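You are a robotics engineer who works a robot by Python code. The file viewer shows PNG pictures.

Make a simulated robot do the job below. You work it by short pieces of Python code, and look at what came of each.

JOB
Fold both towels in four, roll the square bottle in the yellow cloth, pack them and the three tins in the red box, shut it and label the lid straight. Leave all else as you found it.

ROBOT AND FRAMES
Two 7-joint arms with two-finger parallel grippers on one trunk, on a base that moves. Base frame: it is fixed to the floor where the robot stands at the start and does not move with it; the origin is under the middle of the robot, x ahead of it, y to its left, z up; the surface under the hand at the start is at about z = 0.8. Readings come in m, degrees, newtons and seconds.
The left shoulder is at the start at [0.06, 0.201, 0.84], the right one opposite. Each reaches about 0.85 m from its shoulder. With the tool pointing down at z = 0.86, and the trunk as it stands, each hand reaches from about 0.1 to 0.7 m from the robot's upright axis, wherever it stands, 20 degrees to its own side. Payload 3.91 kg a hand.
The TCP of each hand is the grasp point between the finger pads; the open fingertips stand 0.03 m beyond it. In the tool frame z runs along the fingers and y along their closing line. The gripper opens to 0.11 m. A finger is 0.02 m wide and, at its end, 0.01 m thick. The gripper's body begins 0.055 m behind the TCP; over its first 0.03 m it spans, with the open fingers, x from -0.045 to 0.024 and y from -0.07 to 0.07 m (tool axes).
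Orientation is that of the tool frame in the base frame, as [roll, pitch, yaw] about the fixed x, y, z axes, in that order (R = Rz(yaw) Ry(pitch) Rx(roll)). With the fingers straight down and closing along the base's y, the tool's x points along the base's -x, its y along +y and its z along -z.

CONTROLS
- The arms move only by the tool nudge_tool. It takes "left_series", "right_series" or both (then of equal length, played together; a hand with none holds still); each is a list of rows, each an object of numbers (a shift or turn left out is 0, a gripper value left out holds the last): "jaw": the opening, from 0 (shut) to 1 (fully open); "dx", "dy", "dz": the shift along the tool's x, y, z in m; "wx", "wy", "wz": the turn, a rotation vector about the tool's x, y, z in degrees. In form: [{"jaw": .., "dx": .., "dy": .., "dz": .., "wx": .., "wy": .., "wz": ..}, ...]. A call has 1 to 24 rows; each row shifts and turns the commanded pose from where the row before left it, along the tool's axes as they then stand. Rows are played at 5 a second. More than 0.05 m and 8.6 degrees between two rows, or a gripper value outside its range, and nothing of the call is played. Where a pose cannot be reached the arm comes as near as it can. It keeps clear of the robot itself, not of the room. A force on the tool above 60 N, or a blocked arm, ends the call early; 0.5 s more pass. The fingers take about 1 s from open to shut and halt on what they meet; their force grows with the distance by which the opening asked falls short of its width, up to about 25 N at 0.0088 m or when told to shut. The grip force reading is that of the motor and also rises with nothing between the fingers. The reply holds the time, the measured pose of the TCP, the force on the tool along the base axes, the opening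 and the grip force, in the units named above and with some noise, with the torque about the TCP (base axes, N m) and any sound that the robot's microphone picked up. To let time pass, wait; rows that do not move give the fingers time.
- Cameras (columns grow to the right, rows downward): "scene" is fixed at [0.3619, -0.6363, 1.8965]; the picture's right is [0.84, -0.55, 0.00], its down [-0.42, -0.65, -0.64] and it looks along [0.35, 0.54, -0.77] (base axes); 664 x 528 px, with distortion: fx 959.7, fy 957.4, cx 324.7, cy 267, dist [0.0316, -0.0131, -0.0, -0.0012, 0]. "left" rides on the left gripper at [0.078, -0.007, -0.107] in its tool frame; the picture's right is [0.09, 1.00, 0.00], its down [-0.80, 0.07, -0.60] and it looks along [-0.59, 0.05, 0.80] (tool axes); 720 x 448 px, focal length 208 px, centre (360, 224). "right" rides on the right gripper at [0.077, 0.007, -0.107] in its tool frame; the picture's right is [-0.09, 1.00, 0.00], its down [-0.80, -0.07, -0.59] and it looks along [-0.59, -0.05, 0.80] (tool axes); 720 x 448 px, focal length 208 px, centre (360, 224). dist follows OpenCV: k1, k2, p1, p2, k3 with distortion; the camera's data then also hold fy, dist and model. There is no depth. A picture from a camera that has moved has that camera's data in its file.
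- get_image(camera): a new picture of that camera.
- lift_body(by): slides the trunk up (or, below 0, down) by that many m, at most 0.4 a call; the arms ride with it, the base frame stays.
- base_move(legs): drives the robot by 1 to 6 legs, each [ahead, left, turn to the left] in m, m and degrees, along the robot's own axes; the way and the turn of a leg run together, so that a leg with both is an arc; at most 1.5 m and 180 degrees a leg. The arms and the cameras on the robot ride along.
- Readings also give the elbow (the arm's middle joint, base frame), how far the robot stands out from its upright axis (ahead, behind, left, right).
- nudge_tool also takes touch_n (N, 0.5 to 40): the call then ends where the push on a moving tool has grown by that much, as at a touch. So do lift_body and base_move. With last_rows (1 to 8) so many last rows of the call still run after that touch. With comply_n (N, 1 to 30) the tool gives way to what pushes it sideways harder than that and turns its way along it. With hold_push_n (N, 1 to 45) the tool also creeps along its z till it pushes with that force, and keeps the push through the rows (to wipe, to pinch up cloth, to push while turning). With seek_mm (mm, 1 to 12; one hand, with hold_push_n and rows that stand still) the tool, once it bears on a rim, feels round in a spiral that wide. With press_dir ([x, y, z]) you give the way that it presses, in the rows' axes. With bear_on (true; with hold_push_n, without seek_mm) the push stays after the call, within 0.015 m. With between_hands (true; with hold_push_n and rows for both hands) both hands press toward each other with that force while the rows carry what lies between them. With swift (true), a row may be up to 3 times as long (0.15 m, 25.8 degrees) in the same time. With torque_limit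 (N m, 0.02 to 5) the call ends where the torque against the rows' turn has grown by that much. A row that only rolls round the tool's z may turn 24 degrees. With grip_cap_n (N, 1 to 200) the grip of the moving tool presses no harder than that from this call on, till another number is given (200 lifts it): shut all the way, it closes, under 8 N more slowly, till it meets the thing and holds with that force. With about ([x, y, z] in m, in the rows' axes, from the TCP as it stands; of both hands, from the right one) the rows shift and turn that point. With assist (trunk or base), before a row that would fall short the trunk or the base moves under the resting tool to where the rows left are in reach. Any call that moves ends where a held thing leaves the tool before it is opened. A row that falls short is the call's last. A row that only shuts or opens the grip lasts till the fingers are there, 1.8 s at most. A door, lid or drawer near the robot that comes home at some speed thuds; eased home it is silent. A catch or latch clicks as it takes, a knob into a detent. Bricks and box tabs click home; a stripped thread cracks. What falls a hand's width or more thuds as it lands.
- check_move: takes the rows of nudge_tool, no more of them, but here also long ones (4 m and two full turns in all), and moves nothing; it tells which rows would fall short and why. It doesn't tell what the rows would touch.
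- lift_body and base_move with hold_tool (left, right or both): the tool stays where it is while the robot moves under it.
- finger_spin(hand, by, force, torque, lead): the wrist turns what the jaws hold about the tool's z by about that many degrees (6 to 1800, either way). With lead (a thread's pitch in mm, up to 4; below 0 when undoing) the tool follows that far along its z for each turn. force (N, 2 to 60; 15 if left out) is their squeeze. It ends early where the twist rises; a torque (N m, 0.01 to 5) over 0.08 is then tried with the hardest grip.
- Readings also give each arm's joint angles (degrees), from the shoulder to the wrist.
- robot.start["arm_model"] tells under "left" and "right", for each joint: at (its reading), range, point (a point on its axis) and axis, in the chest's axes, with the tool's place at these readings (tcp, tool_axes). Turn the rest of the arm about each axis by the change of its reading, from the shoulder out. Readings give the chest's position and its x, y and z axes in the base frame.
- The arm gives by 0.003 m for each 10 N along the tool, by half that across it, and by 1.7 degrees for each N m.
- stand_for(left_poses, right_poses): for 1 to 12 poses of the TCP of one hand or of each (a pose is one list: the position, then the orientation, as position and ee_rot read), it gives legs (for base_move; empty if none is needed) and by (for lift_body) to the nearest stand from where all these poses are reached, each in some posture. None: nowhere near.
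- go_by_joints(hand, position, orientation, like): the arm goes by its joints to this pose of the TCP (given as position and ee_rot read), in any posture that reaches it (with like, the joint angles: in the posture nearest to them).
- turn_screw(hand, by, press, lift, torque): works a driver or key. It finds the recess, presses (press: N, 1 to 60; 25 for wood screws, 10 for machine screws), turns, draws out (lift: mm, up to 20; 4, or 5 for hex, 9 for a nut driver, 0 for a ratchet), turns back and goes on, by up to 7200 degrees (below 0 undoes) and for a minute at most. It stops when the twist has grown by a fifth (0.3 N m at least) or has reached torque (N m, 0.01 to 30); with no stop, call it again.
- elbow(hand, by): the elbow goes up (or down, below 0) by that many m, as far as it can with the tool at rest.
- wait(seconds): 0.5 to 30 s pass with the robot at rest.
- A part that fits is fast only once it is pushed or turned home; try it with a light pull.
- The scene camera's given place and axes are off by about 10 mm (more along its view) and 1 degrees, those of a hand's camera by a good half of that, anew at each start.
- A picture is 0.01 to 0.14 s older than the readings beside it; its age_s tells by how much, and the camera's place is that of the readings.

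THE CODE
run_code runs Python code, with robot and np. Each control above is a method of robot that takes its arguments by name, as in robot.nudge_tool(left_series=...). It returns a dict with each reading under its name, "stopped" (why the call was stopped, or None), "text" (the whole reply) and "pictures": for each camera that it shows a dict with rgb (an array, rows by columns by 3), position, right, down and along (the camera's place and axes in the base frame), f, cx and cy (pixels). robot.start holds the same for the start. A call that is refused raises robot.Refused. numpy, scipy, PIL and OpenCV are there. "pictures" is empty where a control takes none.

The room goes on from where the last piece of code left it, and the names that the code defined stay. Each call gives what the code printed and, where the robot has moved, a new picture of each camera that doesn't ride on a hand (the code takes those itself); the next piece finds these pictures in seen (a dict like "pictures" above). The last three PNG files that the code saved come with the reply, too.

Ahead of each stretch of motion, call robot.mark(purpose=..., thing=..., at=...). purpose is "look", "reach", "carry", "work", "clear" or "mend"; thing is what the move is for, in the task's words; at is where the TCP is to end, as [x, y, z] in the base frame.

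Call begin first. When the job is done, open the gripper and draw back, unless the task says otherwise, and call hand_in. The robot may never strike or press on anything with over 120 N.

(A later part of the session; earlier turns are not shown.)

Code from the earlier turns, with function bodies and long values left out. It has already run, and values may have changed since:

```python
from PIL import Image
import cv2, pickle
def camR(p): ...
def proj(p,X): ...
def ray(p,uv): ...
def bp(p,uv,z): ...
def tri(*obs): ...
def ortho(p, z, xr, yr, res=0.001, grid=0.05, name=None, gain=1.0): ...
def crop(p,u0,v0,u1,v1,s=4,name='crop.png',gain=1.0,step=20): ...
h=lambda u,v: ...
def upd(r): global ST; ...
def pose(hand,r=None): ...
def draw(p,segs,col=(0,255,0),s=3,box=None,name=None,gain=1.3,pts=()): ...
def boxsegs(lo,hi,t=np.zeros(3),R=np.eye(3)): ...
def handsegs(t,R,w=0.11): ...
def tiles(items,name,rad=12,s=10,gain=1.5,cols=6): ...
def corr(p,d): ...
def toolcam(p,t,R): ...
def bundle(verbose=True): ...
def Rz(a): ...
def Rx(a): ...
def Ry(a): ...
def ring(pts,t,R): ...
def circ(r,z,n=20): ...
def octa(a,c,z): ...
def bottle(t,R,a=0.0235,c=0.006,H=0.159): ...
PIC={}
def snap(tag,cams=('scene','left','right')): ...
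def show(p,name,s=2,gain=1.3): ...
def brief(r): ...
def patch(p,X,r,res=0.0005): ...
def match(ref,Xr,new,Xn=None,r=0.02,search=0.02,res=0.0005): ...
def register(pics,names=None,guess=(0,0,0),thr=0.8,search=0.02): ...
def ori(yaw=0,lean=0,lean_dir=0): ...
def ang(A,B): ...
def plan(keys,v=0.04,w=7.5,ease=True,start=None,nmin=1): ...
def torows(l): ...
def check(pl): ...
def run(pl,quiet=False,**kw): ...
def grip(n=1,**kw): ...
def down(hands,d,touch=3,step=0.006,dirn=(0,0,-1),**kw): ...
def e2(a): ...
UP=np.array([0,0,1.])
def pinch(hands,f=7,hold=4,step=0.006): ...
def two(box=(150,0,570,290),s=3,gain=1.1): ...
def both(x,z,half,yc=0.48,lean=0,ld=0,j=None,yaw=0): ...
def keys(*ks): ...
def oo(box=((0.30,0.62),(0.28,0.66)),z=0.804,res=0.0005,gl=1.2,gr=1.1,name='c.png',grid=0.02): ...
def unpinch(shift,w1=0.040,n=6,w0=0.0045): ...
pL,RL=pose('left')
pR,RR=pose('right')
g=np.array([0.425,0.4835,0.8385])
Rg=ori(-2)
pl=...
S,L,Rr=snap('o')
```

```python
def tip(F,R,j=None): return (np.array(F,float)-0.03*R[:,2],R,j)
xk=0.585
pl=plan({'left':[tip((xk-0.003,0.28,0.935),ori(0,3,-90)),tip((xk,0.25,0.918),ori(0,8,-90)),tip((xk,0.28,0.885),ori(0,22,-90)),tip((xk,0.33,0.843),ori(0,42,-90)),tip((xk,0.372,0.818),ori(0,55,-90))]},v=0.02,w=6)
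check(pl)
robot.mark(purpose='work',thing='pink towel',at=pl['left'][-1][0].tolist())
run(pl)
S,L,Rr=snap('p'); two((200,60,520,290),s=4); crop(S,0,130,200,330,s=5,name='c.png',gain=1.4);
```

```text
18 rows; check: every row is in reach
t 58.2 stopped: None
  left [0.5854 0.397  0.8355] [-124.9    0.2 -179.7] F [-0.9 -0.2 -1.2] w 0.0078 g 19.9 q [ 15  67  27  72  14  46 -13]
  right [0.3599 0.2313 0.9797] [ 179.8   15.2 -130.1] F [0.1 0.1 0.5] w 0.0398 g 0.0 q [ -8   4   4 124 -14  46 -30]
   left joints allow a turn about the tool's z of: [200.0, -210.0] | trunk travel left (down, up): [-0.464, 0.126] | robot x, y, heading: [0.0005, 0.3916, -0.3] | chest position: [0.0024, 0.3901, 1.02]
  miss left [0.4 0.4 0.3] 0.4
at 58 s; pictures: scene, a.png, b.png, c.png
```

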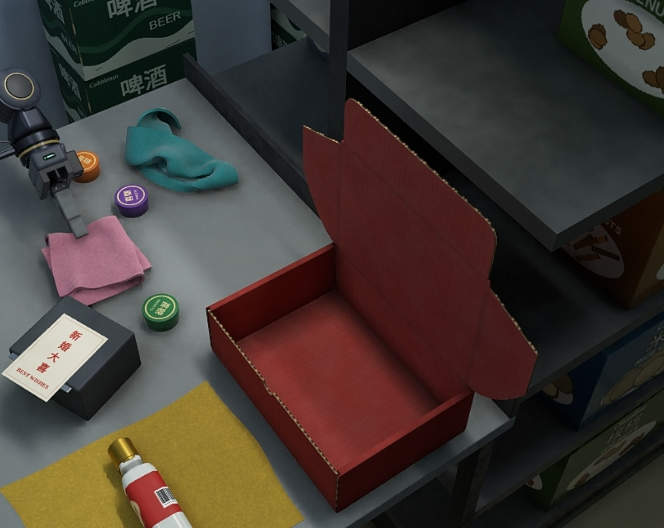

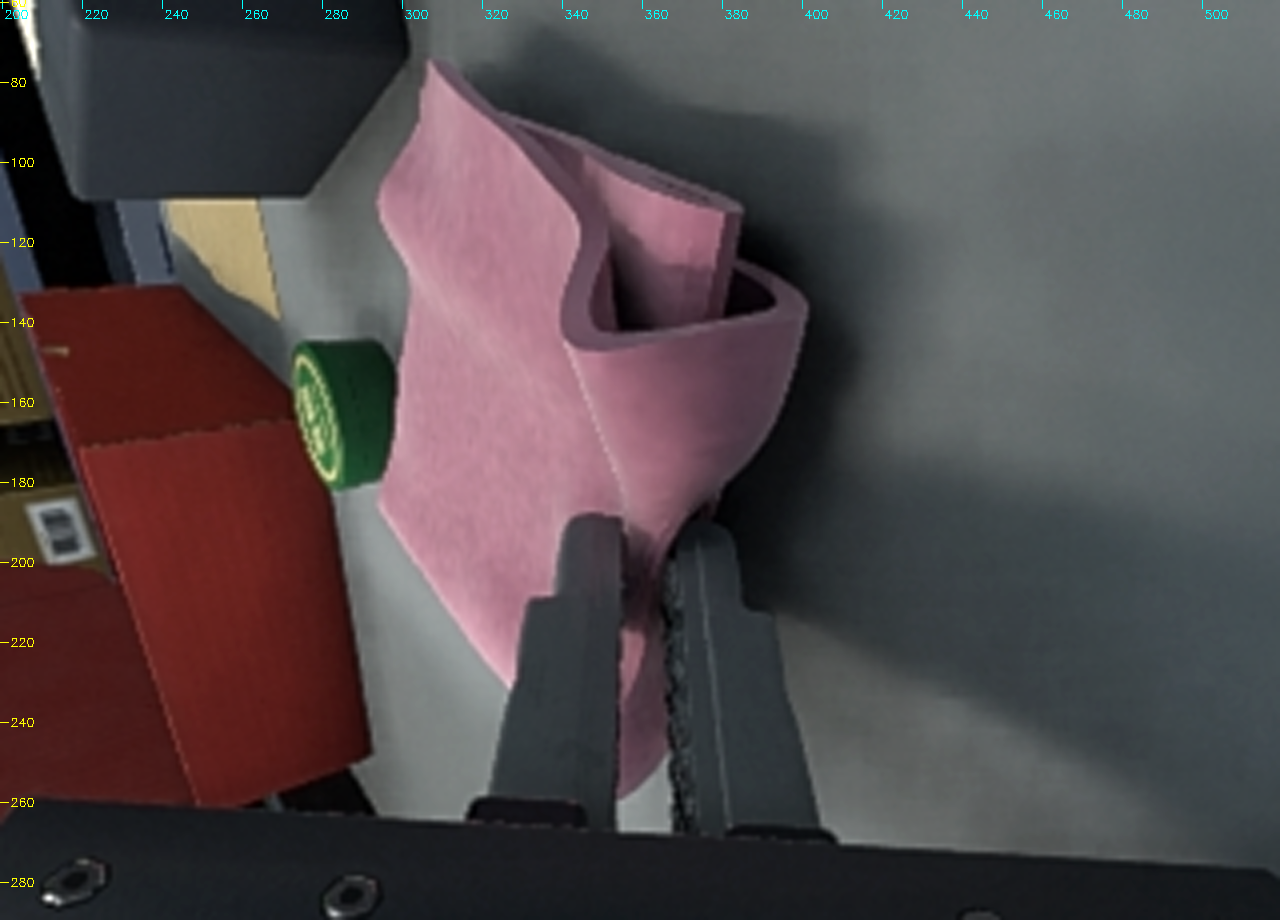

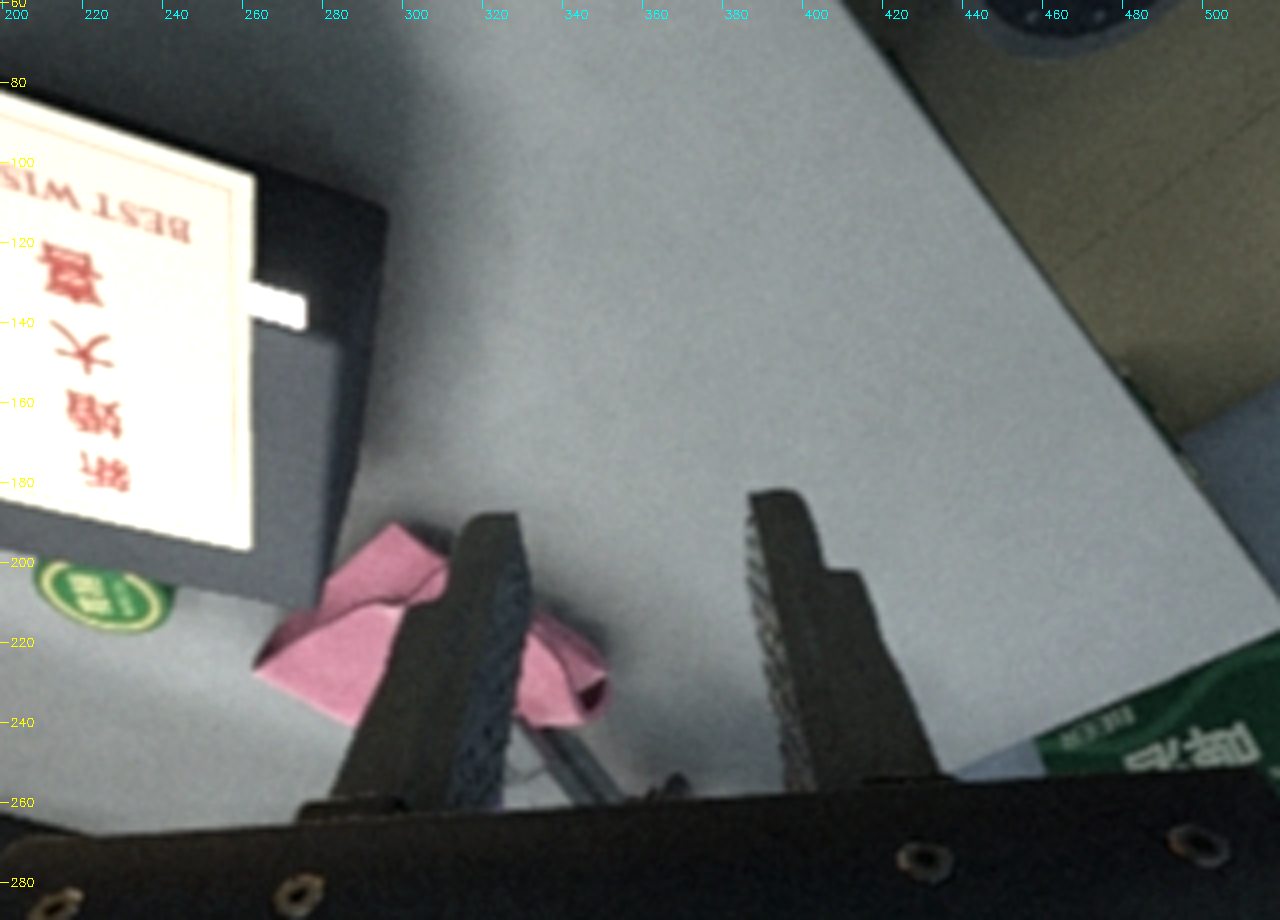

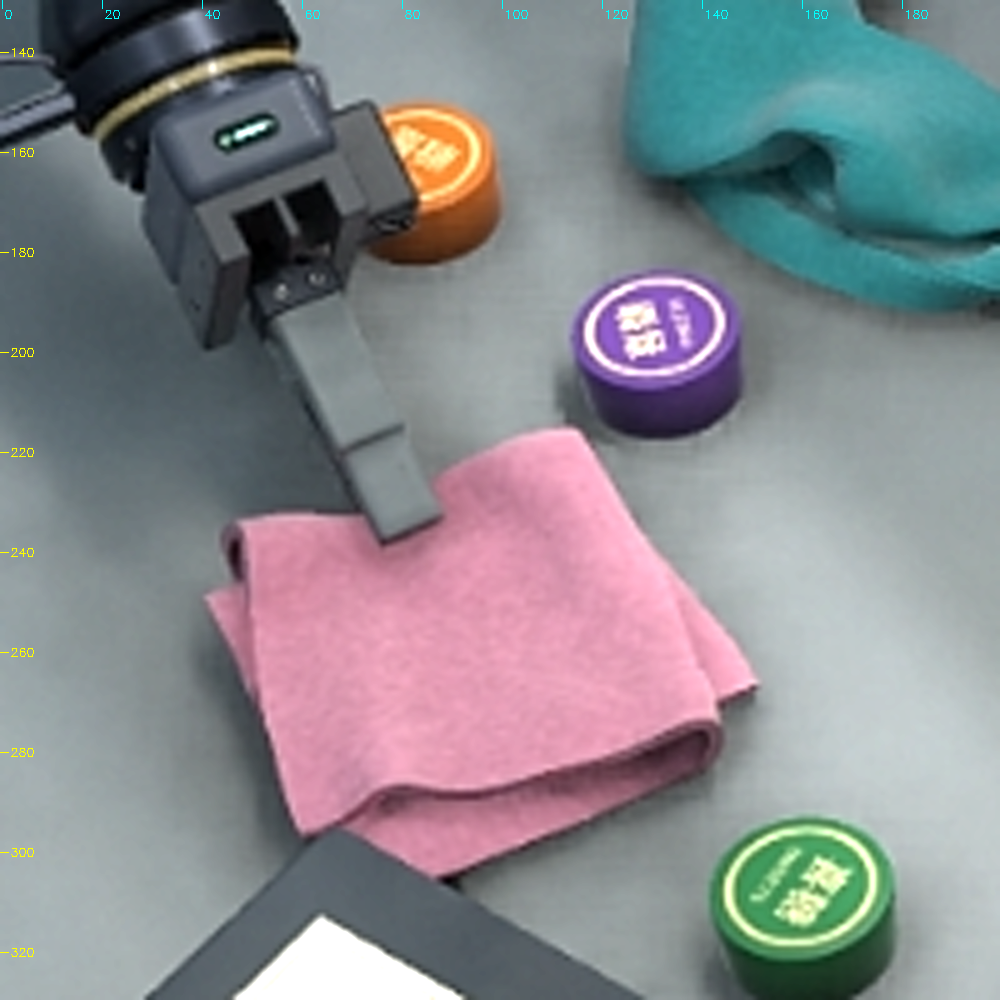

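```python
def around(p,X,rad=0.13,size=500,gain=1.4,up=(1,0,0),label=''):
    """virtual perspective camera at p's place looking at X"""
    X=np.array(X,float); a=X-p['position']; D=np.linalg.norm(a); a/=D
    r_=np.cross(a,np.array(up,float)); r_/=np.linalg.norm(r_); d_=np.cross(a,r_); f=size/2/(rad/D)
    u,v=np.meshgrid(np.arange(size)-size/2,np.arange(size)-size/2)
    G=p['position']+a+u[...,None]/f*r_+v[...,None]/f*d_
    uv=np.nan_to_num(proj(p,G),nan=-10).astype(np.float32)
    im=np.clip(cv2.remap(p['rgb'],uv[...,0],uv[...,1],cv2.INTER_CUBIC)*float(gain),0,255).astype(np.uint8)
    q=dict(rgb=im.copy(),position=p['position'],right=r_,down=d_,along=a,f=f,cx=size/2,cy=size/2)
    cv2.putText(im,label,(4,16),0,0.55,(255,255,0),1)
    for k in range(0,size,50):
        cv2.line(im,(k,size-6),(k,size),(0,255,255),1); cv2.line(im,(size-6,k),(size,k),(0,255,255),1)
    return im,q
VV={}
def views(tags,X,rad=0.13,name='a.png',cols=3,size=500,gain=1.4,up=(0,0,1)):
    T=[]
    for t in tags:
        im,q=around(PIC[t],X,rad,size,gain,up,t); VV[t]=q; T.append(im)
    while len(T)%cols: T.append(np.zeros_like(T[0]))
    Image.fromarray(np.vstack([np.hstack(T[i:i+cols]) for i in range(0,len(T),cols)])).save(name)
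views(['pS','bL','hL','hR','iL','mR','iR','cR','aR'],(0.79,0.48,0.815),0.14)
```

```text
at 58 s; pictures: a.png
```

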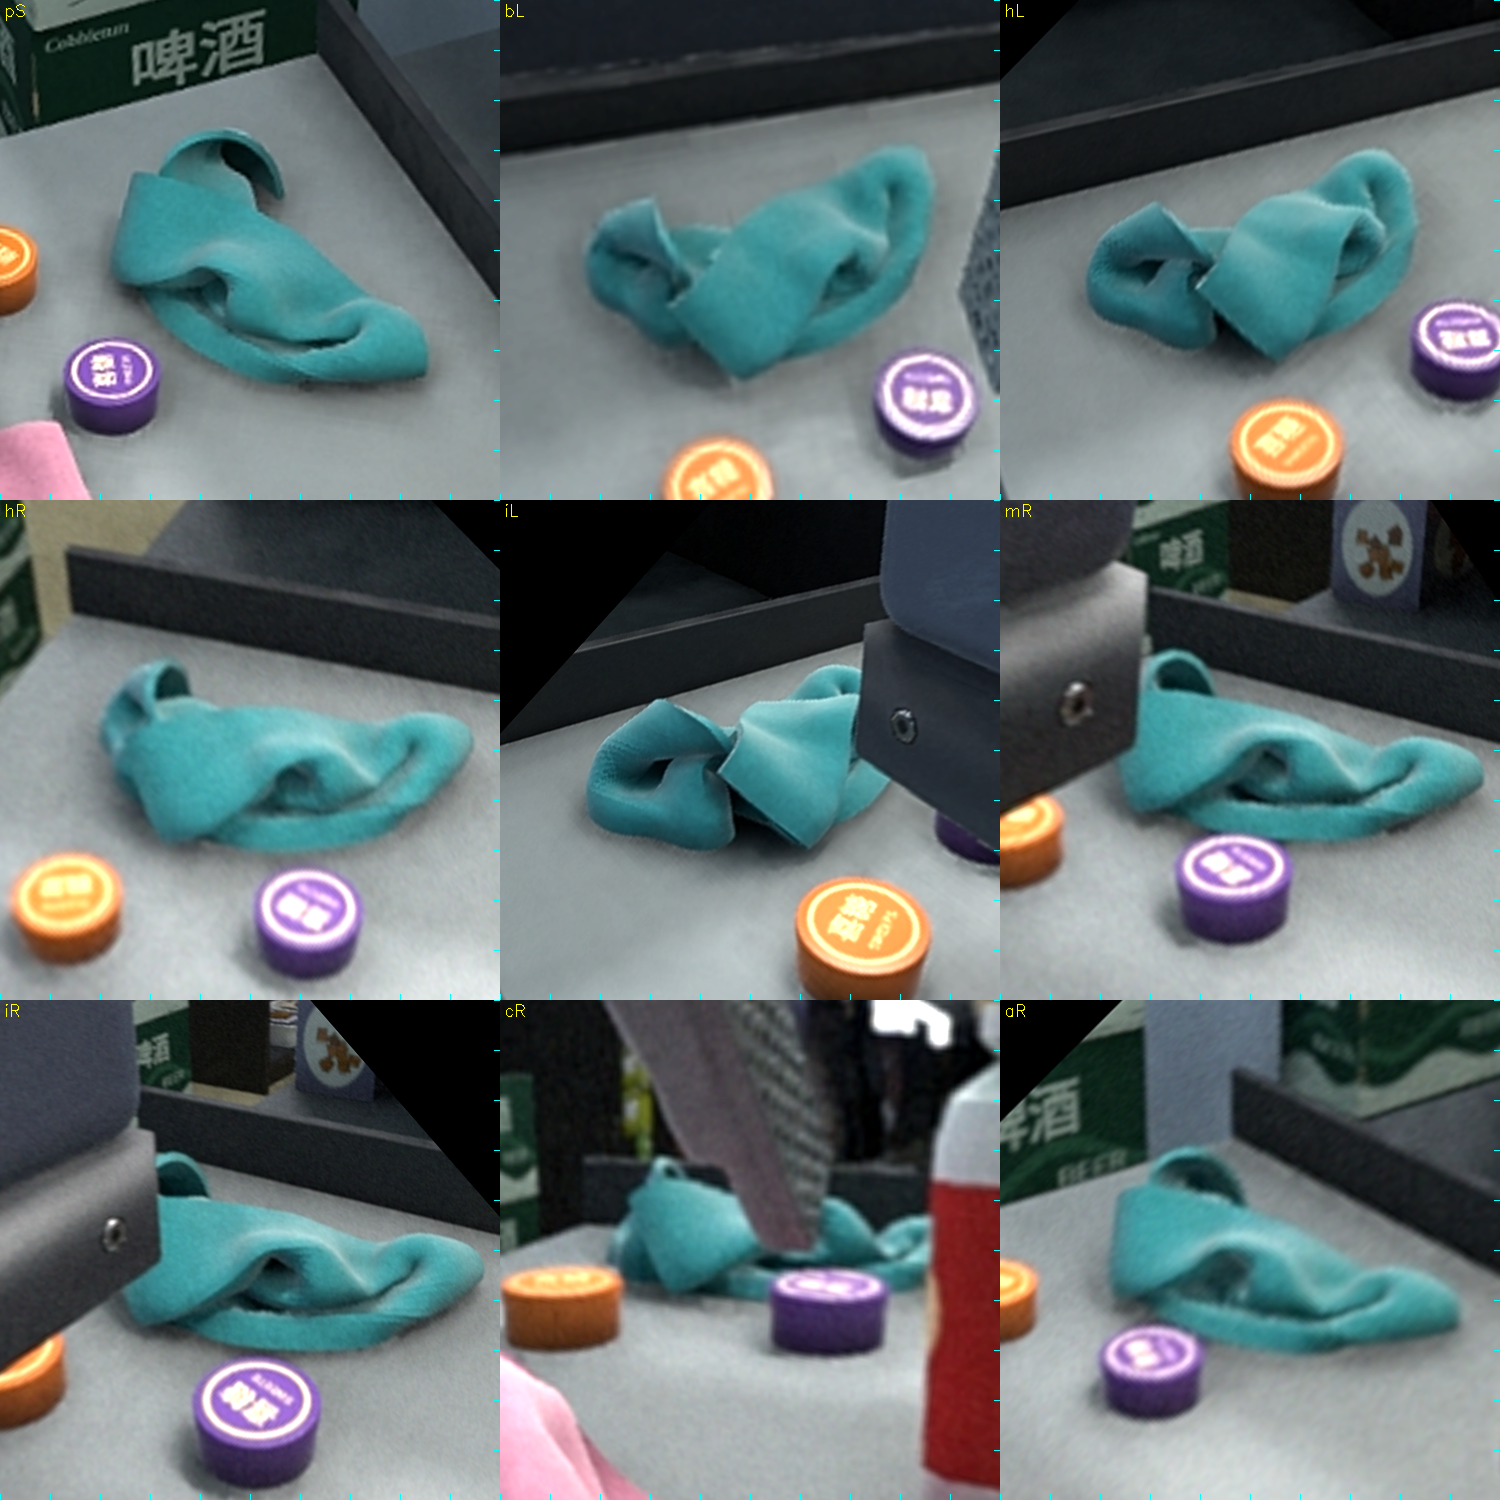

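```python
def vt(**o): 
    X,e=tri(*[(VV[t],np.array(uv,float)) for t,uv in o.items()]); print(X,e); return X
C1=vt(pS=(133,173),bL=(168,303),hL=(196,287),iL=(222,274),aR=(118,192))
E1=vt(bL=(240,380),hL=(275,360),iL=(310,347),iR=(140,325),hR=(170,340))
E2=vt(bL=(152,199),hL=(157,203),iL=(163,199),pS=(222,130),hR=(165,158))
print(bp(VV['pS'],(281,198),0.803))
views(['pS','iL','hL','jL','fL','oL'],(0.775,0.53,0.825),0.075,gain=1.7)
```

```text
[0.7373 0.5295 0.8469] [array([-2.5,  1.9]), array([0.8, 4.2]), array([-0.6, -0.4]), array([-3.2, -3.3]), array([ 3.3, -1.2])]
[0.7133 0.4963 0.8065] [array([2.7, 0.1]), array([ 0.2, -0.6]), array([-3.2, -1.6]), array([ 0.3, -1.9]), array([-1.9,  4. ])]
[0.7931 0.5308 0.8614] [array([0.5, 4.8]), array([ 0.1, -2.7]), array([-3.4, -4. ]), array([0.8, 0.6]), array([0.2, 2.3])]
[0.8274 0.5277 0.803 ]
at 58 s; pictures: a.png
```

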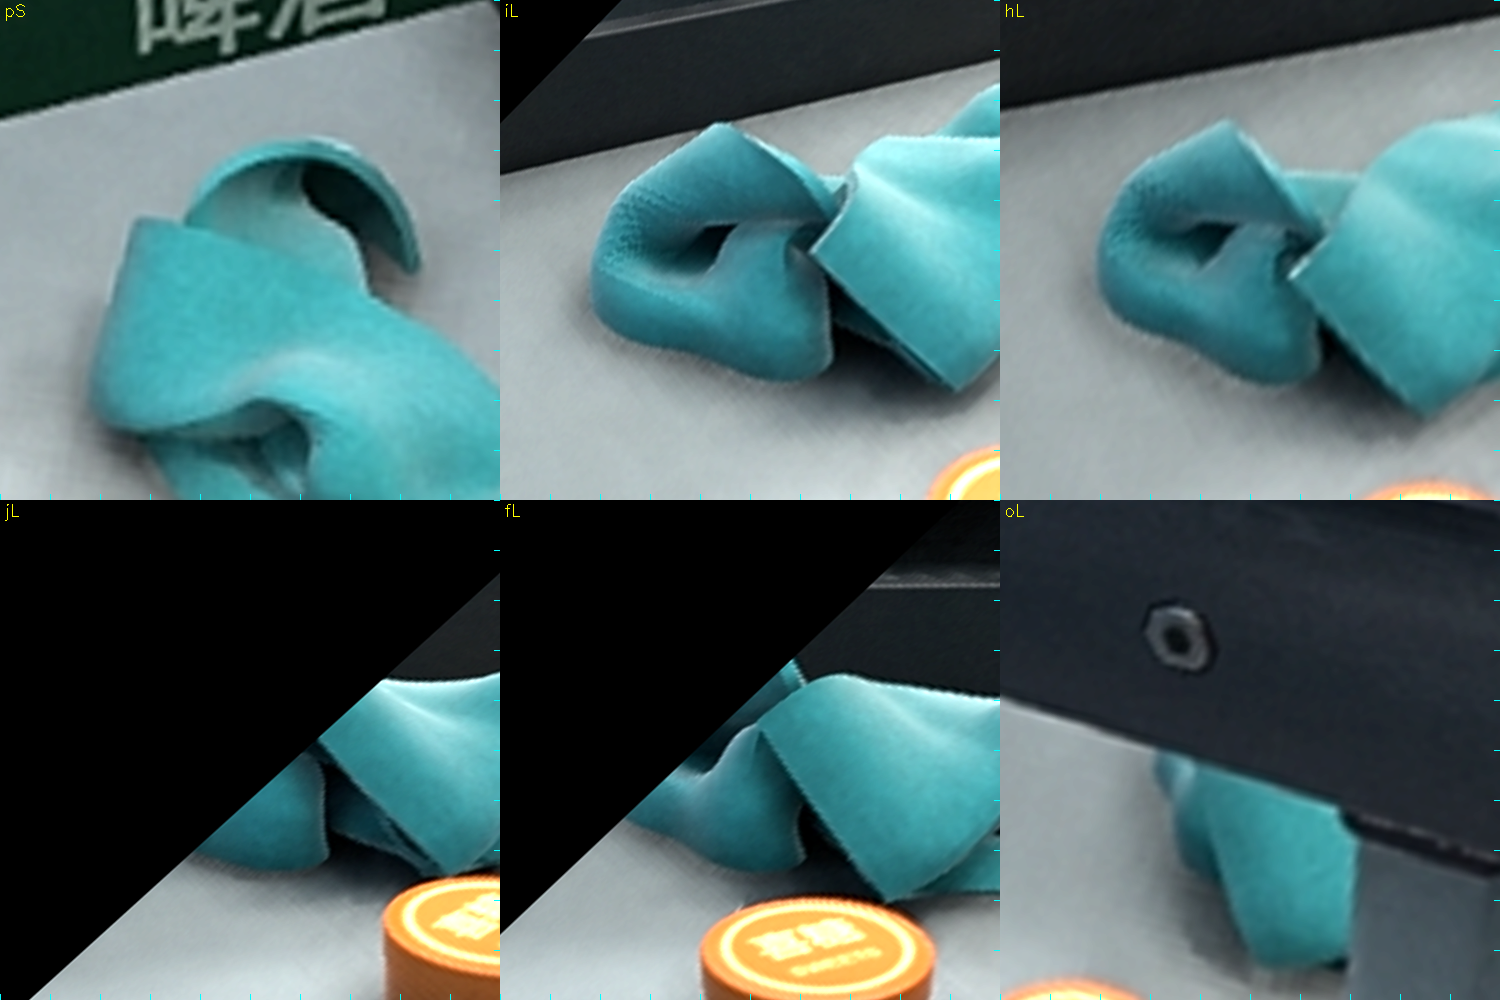

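```python
def frame(z,x):
    z=np.array(z,float); z/=np.linalg.norm(z); x=np.array(x,float); x-=z*(x@z); x/=np.linalg.norm(x); return np.column_stack([x,np.cross(z,x),z])
R55=ori(0,55,-90)
robot.mark(purpose='clear',thing='pink towel',at=[0.585,0.44,0.86])
p,R=pose('left')
run({'left':[(p,R,0),(p+UP*0.002,R,0.2),(p+[0,0.001,0.005],R,0.21),(p+[0,0.002,0.005],R,0.21)]},quiet=True)
Rc=frame((0.2,-0.85,-0.5),(-0.93,-0.02,-0.33))
p,R=pose('left')
pl=plan({'left':[(p+[0,0.028,0.006],R,0.21),tip((0.61,0.46,0.865),R55,0.25),tip((0.68,0.55,0.89),Rc,0.3),tip(C1-Rc[:,2]*0.045+[0,0,0.003],Rc,0.3)]},v=0.028)
check(pl)
robot.mark(purpose='reach',thing='teal towel',at=C1.tolist())
run(pl)
S,L,Rr=snap('q'); crop(L,200,60,520,290,s=4,name='a.png',gain=1.4)
ortho(S,0.812,(0.48,0.70),(0.20,0.44),0.0003,gain=1.4,grid=0.02,name='b.png')
crop(S,40,60,260,220,s=5,name='c.png',gain=1.5);
```

```text
11 rows; check: every row is in reach
t 61.8 stopped: None
  left [0.722  0.5934 0.8877] [-122.1   19.8 -178.8] F [-0.9 -0.1 -2. ] w 0.0328 g 0.0 q [ 20  80  29  16  12  82 -28]
  right [0.3599 0.2317 0.9799] [ 179.9   15.2 -130. ] F [-0.1  0.1  0.4] w 0.0398 g 0.0 q [ -8   4   4 124 -14  46 -30]
   left joints allow a turn about the tool's z of: [140.0, -200.0] | trunk travel left (down, up): [-0.464, 0.126] | robot x, y, heading: [0.0005, 0.3916, -0.3] | chest position: [0.0026, 0.3905, 1.02]
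  miss left [-0.4  0.5  0.5] 0.3
at 62 s; pictures: scene, a.png, b.png, c.png
```

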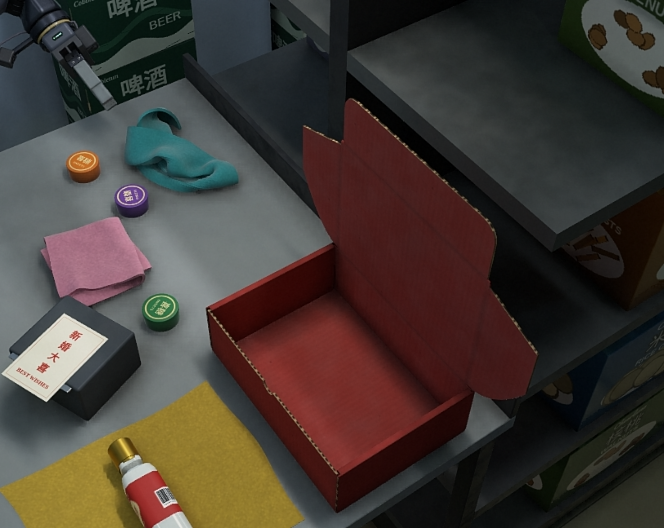

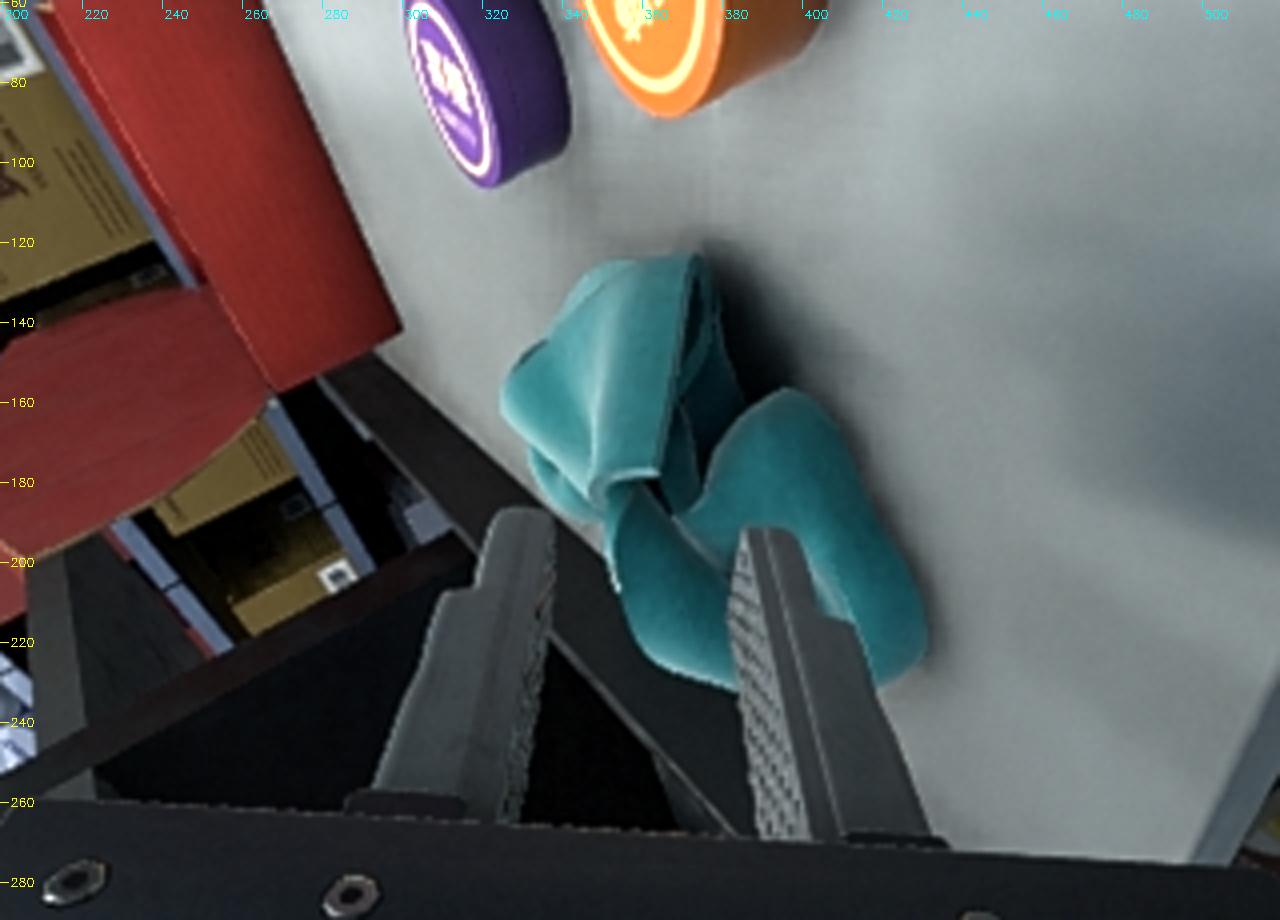

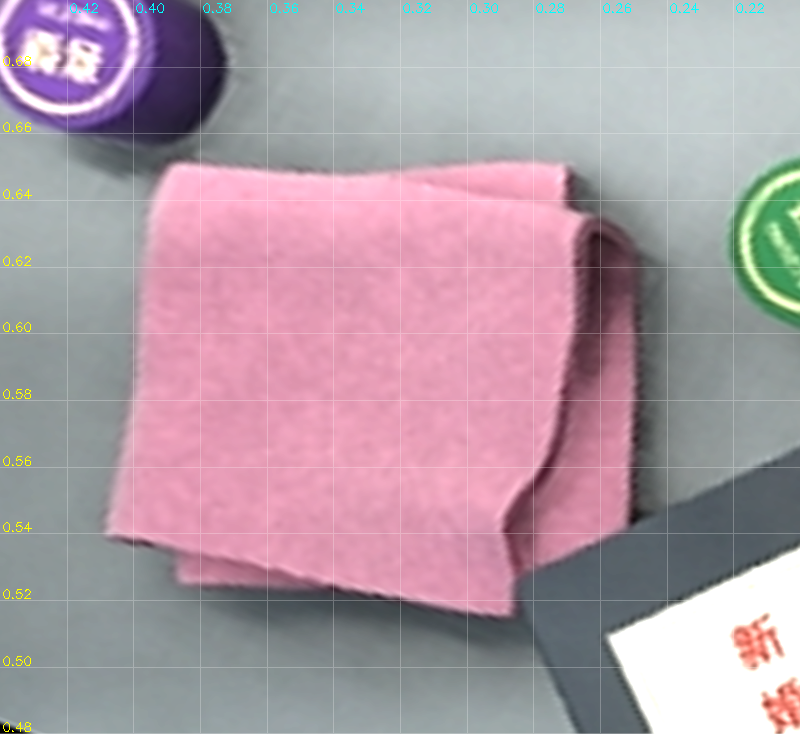

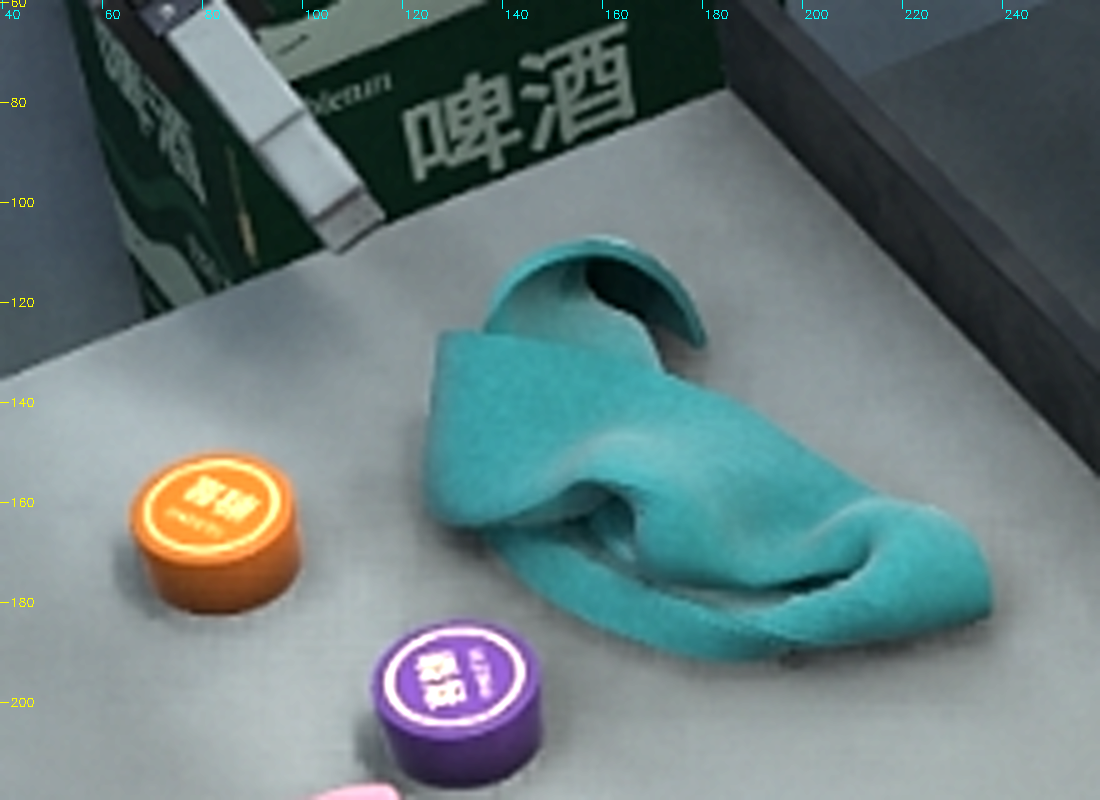

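```python
C1,e=tri((L,np.array((364,178))),(S,np.array((127.7,125.9))),(VV['iL'],np.array((311,250)))); print(C1,e)
p,R=pose('left')
print('corner in tool',R.T@(C1-p),'E1',R.T@(E1-p))
E3,e=tri((L,np.array((347,182))),(VV['iL'],np.array((360,145)))); print(E3,e,R.T@(E3-p))
g=p+R@(R.T@(C1-p)+[0.006,-0.004,-0.004])
draw(L,handsegs(g,R,0.022)[:24],s=5,box=(300,110,440,260),name='a.png',gain=1.8)
draw(S,handsegs(g,R,0.022)[:24],s=8,box=(90,90,200,180),name='b.png',gain=1.6)
check(plan({'left':[(g,R)]}));
```

```text
[0.7395 0.5303 0.8469] [array([-0.3, -1. ]), array([-0. ,  0.5]), array([-5. , -3.7])]
corner in tool [-0.0014  0.0034  0.0771] E1 [0.0377 0.0101 0.1208]
[0.7604 0.5005 0.8561] [array([-2. ,  3.6]), array([ 5.4, 14.4])] [-0.0236 -0.0141  0.1017]
3 rows; check: every row is in reach
at 62 s; pictures: scene, a.png, b.png
```

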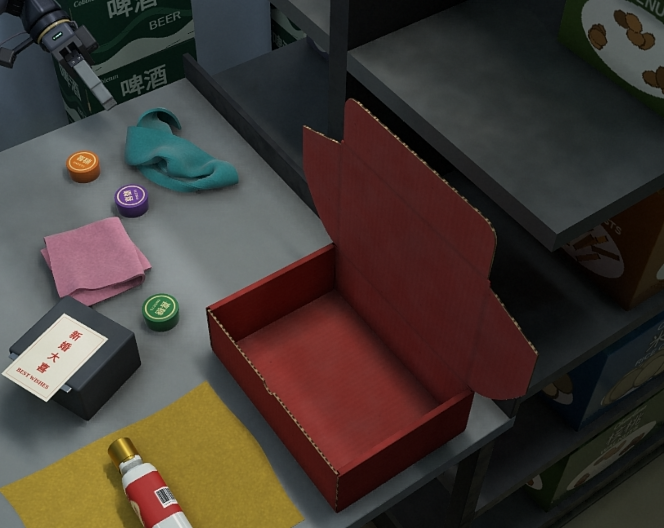

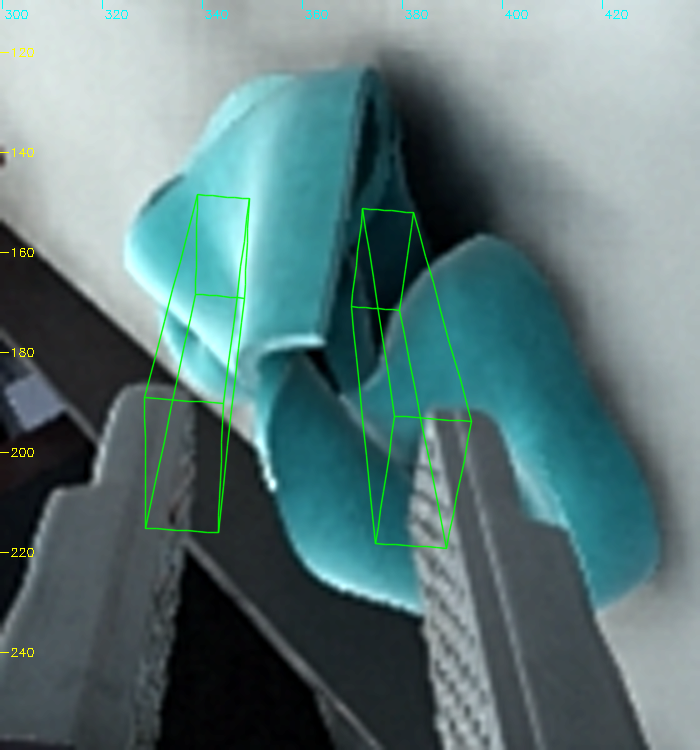

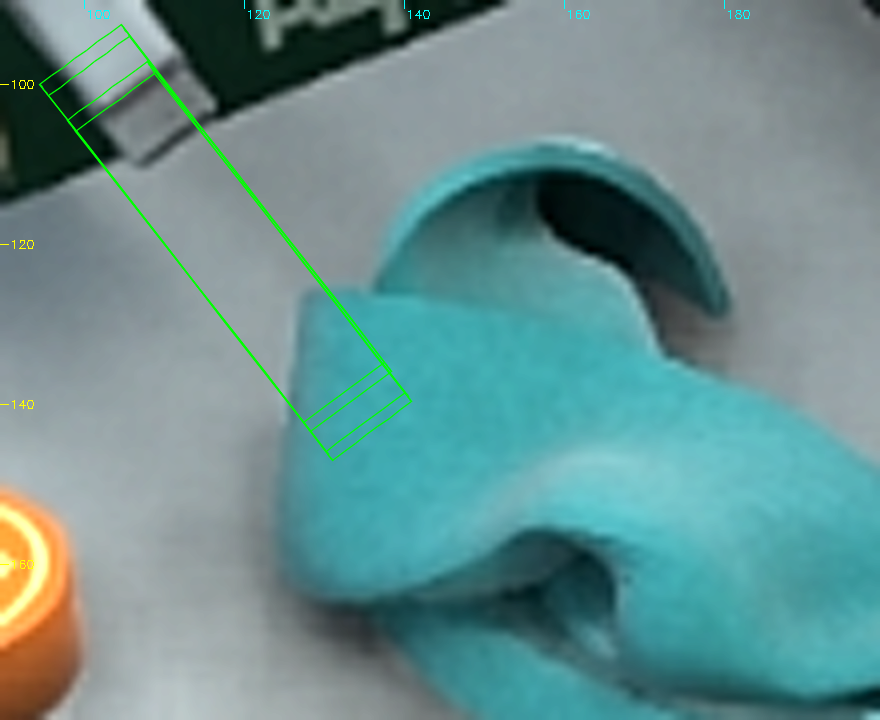

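```python
g=p+R@(R.T@(C1-p)+[0.005,-0.0025,-0.003])
robot.mark(purpose='reach',thing='teal towel',at=g.tolist())
run(plan({'left':[(g-R[:,2]*0.04,R,0.21),(g,R,0.21)]},v=0.018))
S,L,Rr=snap('r0'); crop(L,280,100,460,270,s=5,name='c.png',gain=1.8)
grip(1,left=0.0)
S,L,Rr=snap('r'); crop(L,280,100,460,270,s=5,name='a.png',gain=1.8)
crop(S,60,60,260,220,s=5,name='b.png',gain=1.5);
```

```text
t 63.4 stopped: None
  left [0.7337 0.5311 0.8486] [-122.1   19.6 -178.8] F [-1.2 -0.5 -2. ] w 0.0227 g 0.0 q [ 15  86  29  15  12  77 -28]
  right [0.3599 0.2315 0.9798] [ 179.8   15.2 -130. ] F [0.2 0.  0.3] w 0.0398 g 0.0 q [ -8   4   4 124 -14  46 -30]
   left joints allow a turn about the tool's z of: [140.0, -200.0] | trunk travel left (down, up): [-0.464, 0.126] | robot x, y, heading: [0.0005, 0.3916, -0.3] | chest position: [0.0027, 0.3903, 1.02]
  miss left [ 0.2 -0.3 -0.1] 0.2
t 66.0 stopped: None
  left [0.7341 0.5311 0.8498] [-122.1   19.4 -178.8] F [-1.5 -0.7 -1.8] w 0.0047 g 24.9 q [ 15  86  29  15  12  77 -28]
  right [0.3599 0.2315 0.9798] [ 179.8   15.2 -130. ] F [-0.2  0.1  0.5] w 0.0398 g 0.1 q [ -8   4   4 124 -14  46 -30]
   left joints allow a turn about the tool's z of: [140.0, -200.0] | trunk travel left (down, up): [-0.464, 0.126] | robot x, y, heading: [0.0005, 0.3916, -0.3] | chest position: [0.0026, 0.3903, 1.02]
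at 66 s; pictures: scene, c.png, a.png, b.png
```

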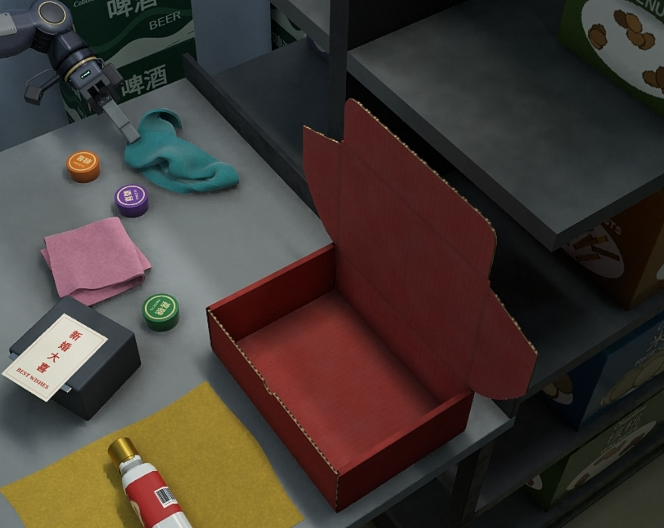

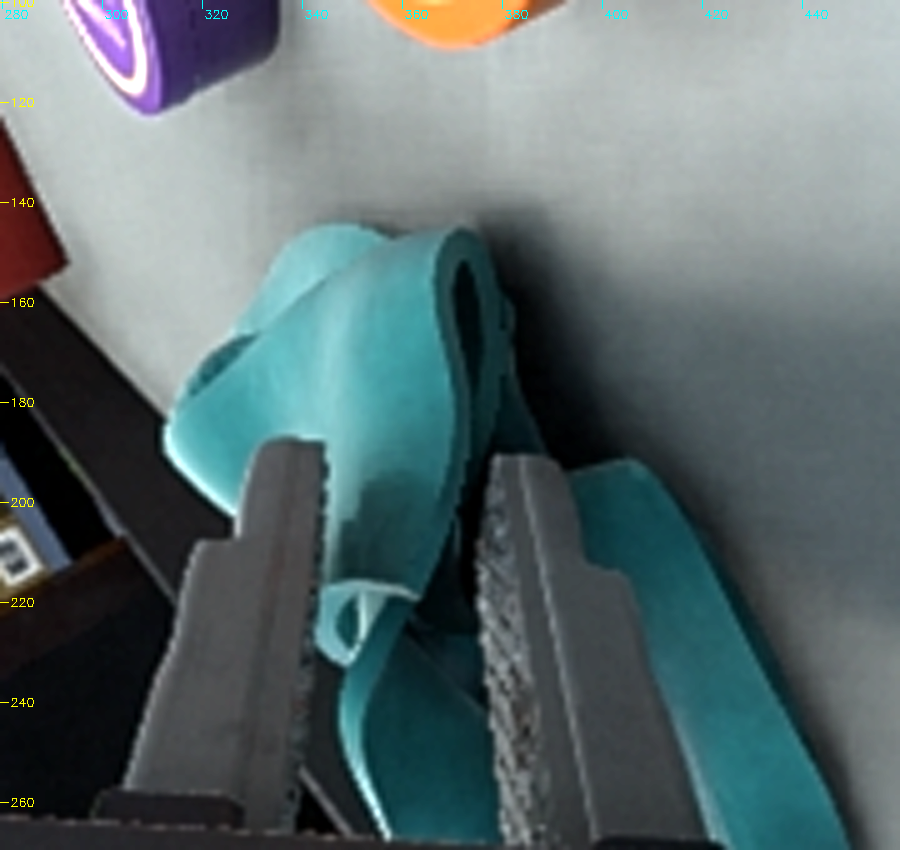

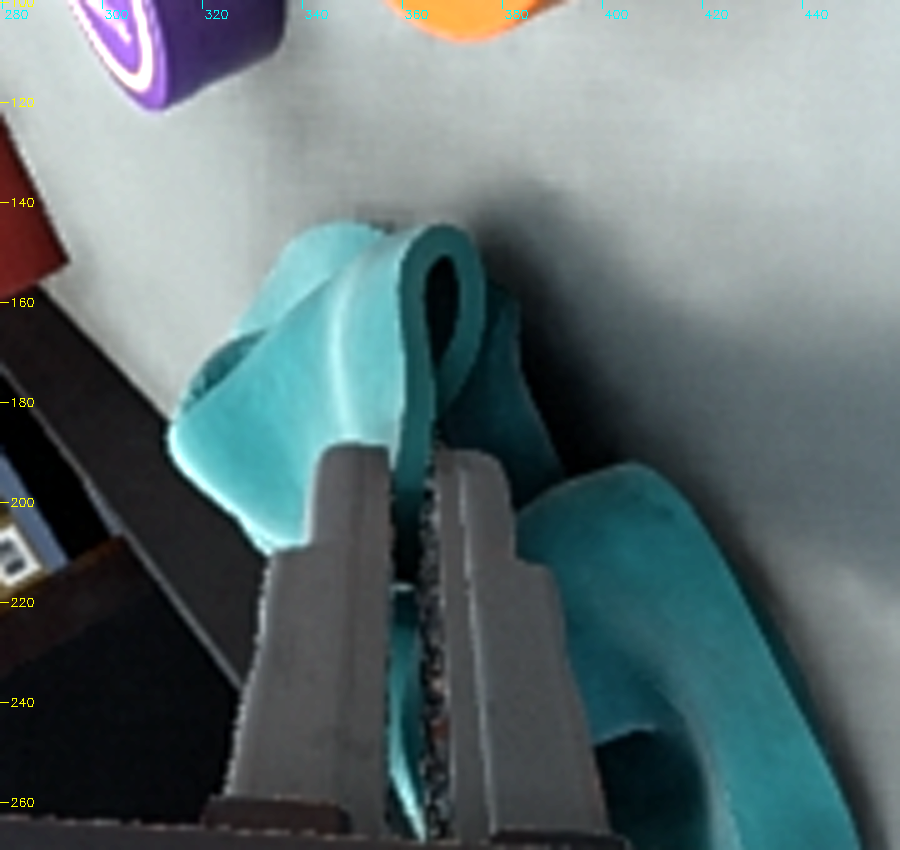

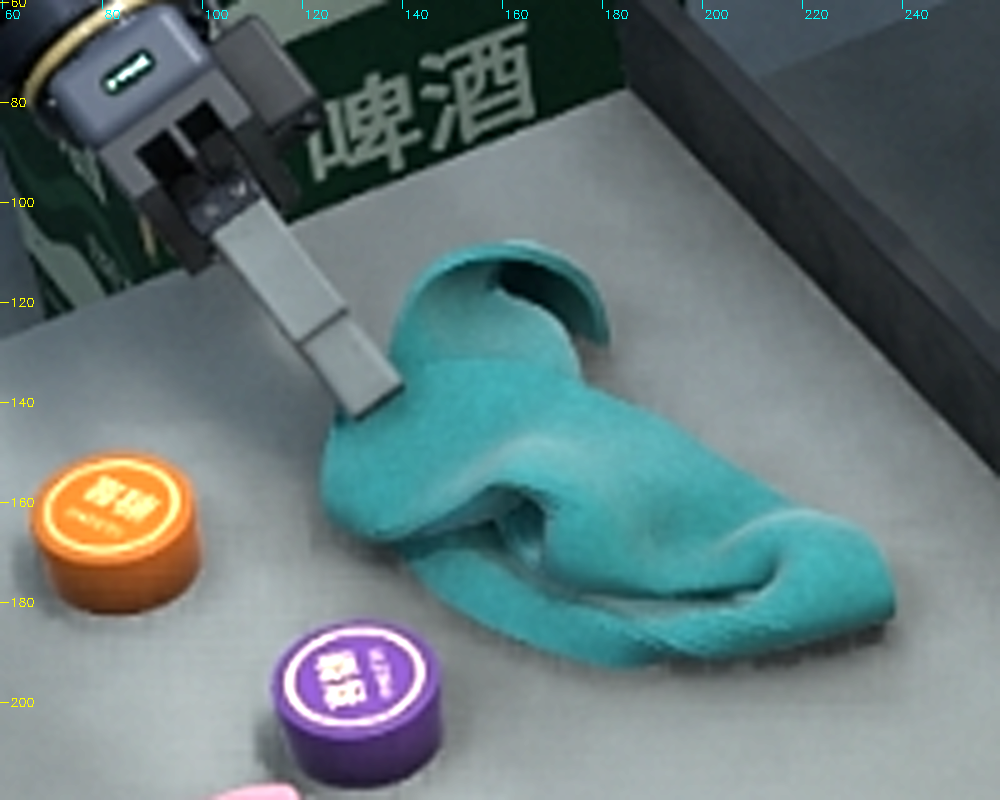

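```python
p,R=pose('left'); g=p+R@[-0.004,-0.001,-0.012]
robot.mark(purpose='mend',thing='teal towel',at=g.tolist())
run({'left':[(p,R,0),(p,R,0.17),(p,R,0.17),((p+g)/2,R,0.17),(g,R,0.17)]})
S,L,Rr=snap('s'); crop(L,300,120,440,260,s=7,name='a.png',gain=2.4)
crop(S,90,80,200,180,s=8,name='b.png',gain=1.5);
```

```text
t 67.6 stopped: None
  left [0.7346 0.5406 0.8568] [-122.1   19.3 -178.8] F [-1.2 -0.9 -2.1] w 0.0187 g 0.2 q [ 15  86  29  13  12  79 -28]
  right [0.36   0.2314 0.9798] [ 179.8   15.2 -130.1] F [0.  0.  0.5] w 0.0398 g 0.0 q [ -8   4   4 124 -14  46 -30]
   left joints allow a turn about the tool's z of: [140.0, -200.0] | trunk travel left (down, up): [-0.464, 0.126] | robot x, y, heading: [0.0005, 0.3916, -0.3] | chest position: [0.0027, 0.3903, 1.02]
  miss left [-0.7 -0.2 -1.1] 0.1
at 68 s; pictures: scene, a.png, b.png
```

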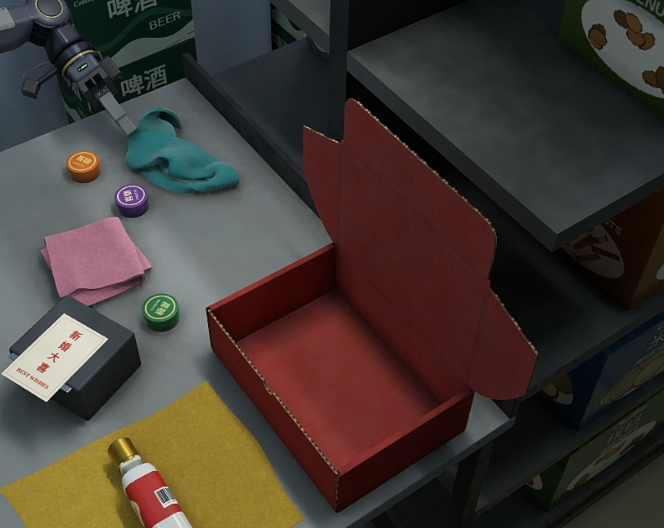

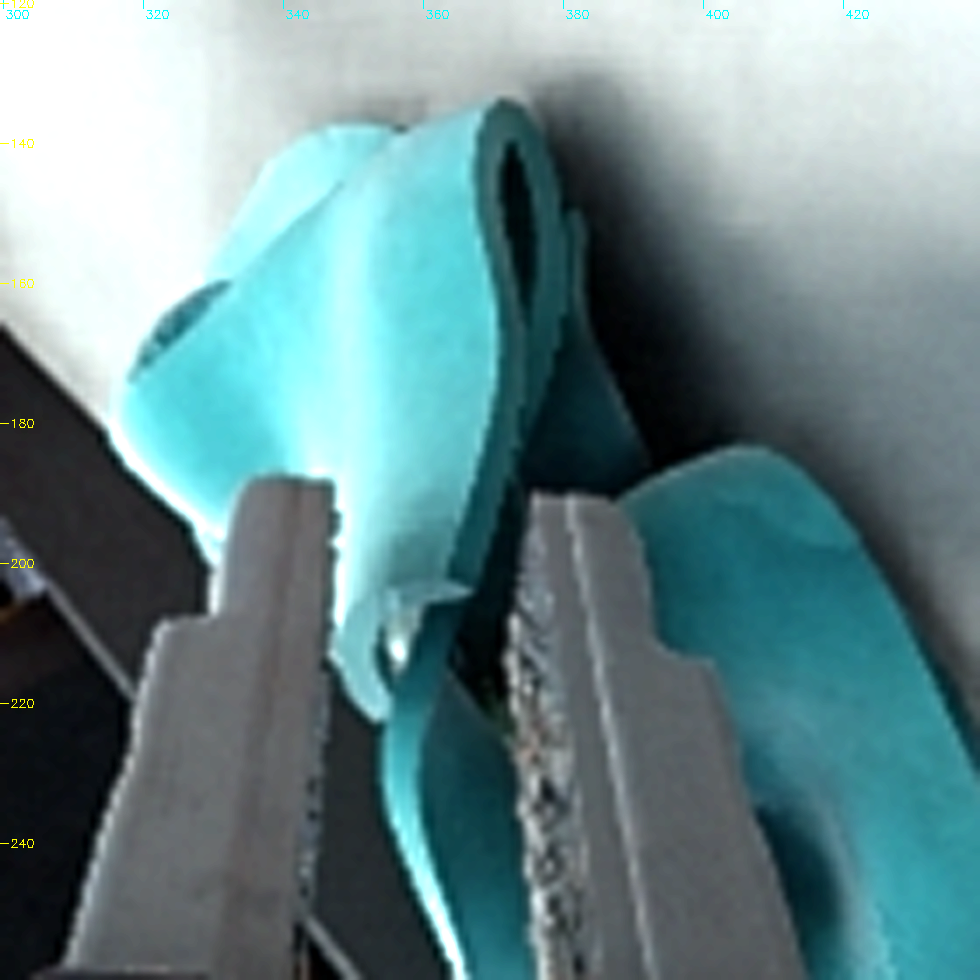

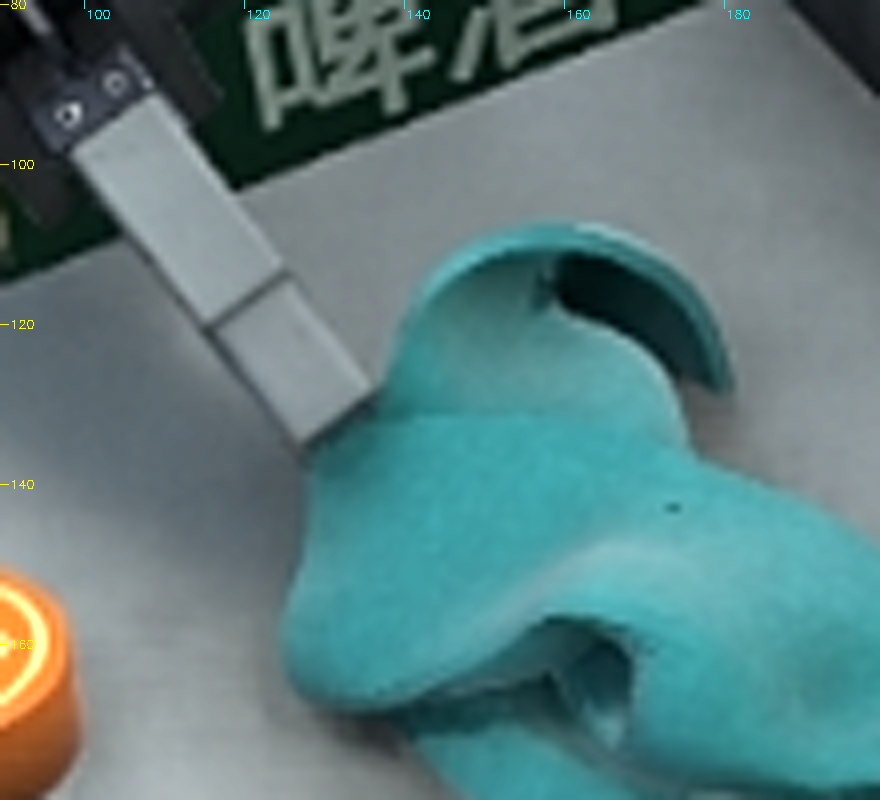

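```python
grip(1,left=0.0)
S,L,Rr=snap('t'); crop(L,300,120,440,260,s=7,name='a.png',gain=2.2)
crop(S,90,80,200,180,s=8,name='b.png',gain=1.5);
```

```text
t 68.6 stopped: None
  left [0.7348 0.5405 0.8577] [-121.8   19.7 -178.7] F [-1.4 -1.  -1.8] w 0.003 g 25.0 q [ 15  86  29  13  12  79 -28]
  right [0.36   0.2314 0.9798] [ 179.8   15.2 -130.1] F [-0.1  0.   0.3] w 0.0398 g 0.1 q [ -8   4   4 124 -14  46 -30]
   left joints allow a turn about the tool's z of: [140.0, -200.0] | trunk travel left (down, up): [-0.464, 0.126] | robot x, y, heading: [0.0005, 0.3916, -0.3] | chest position: [0.0027, 0.3903, 1.02]
at 69 s; pictures: scene, a.png, b.png
```

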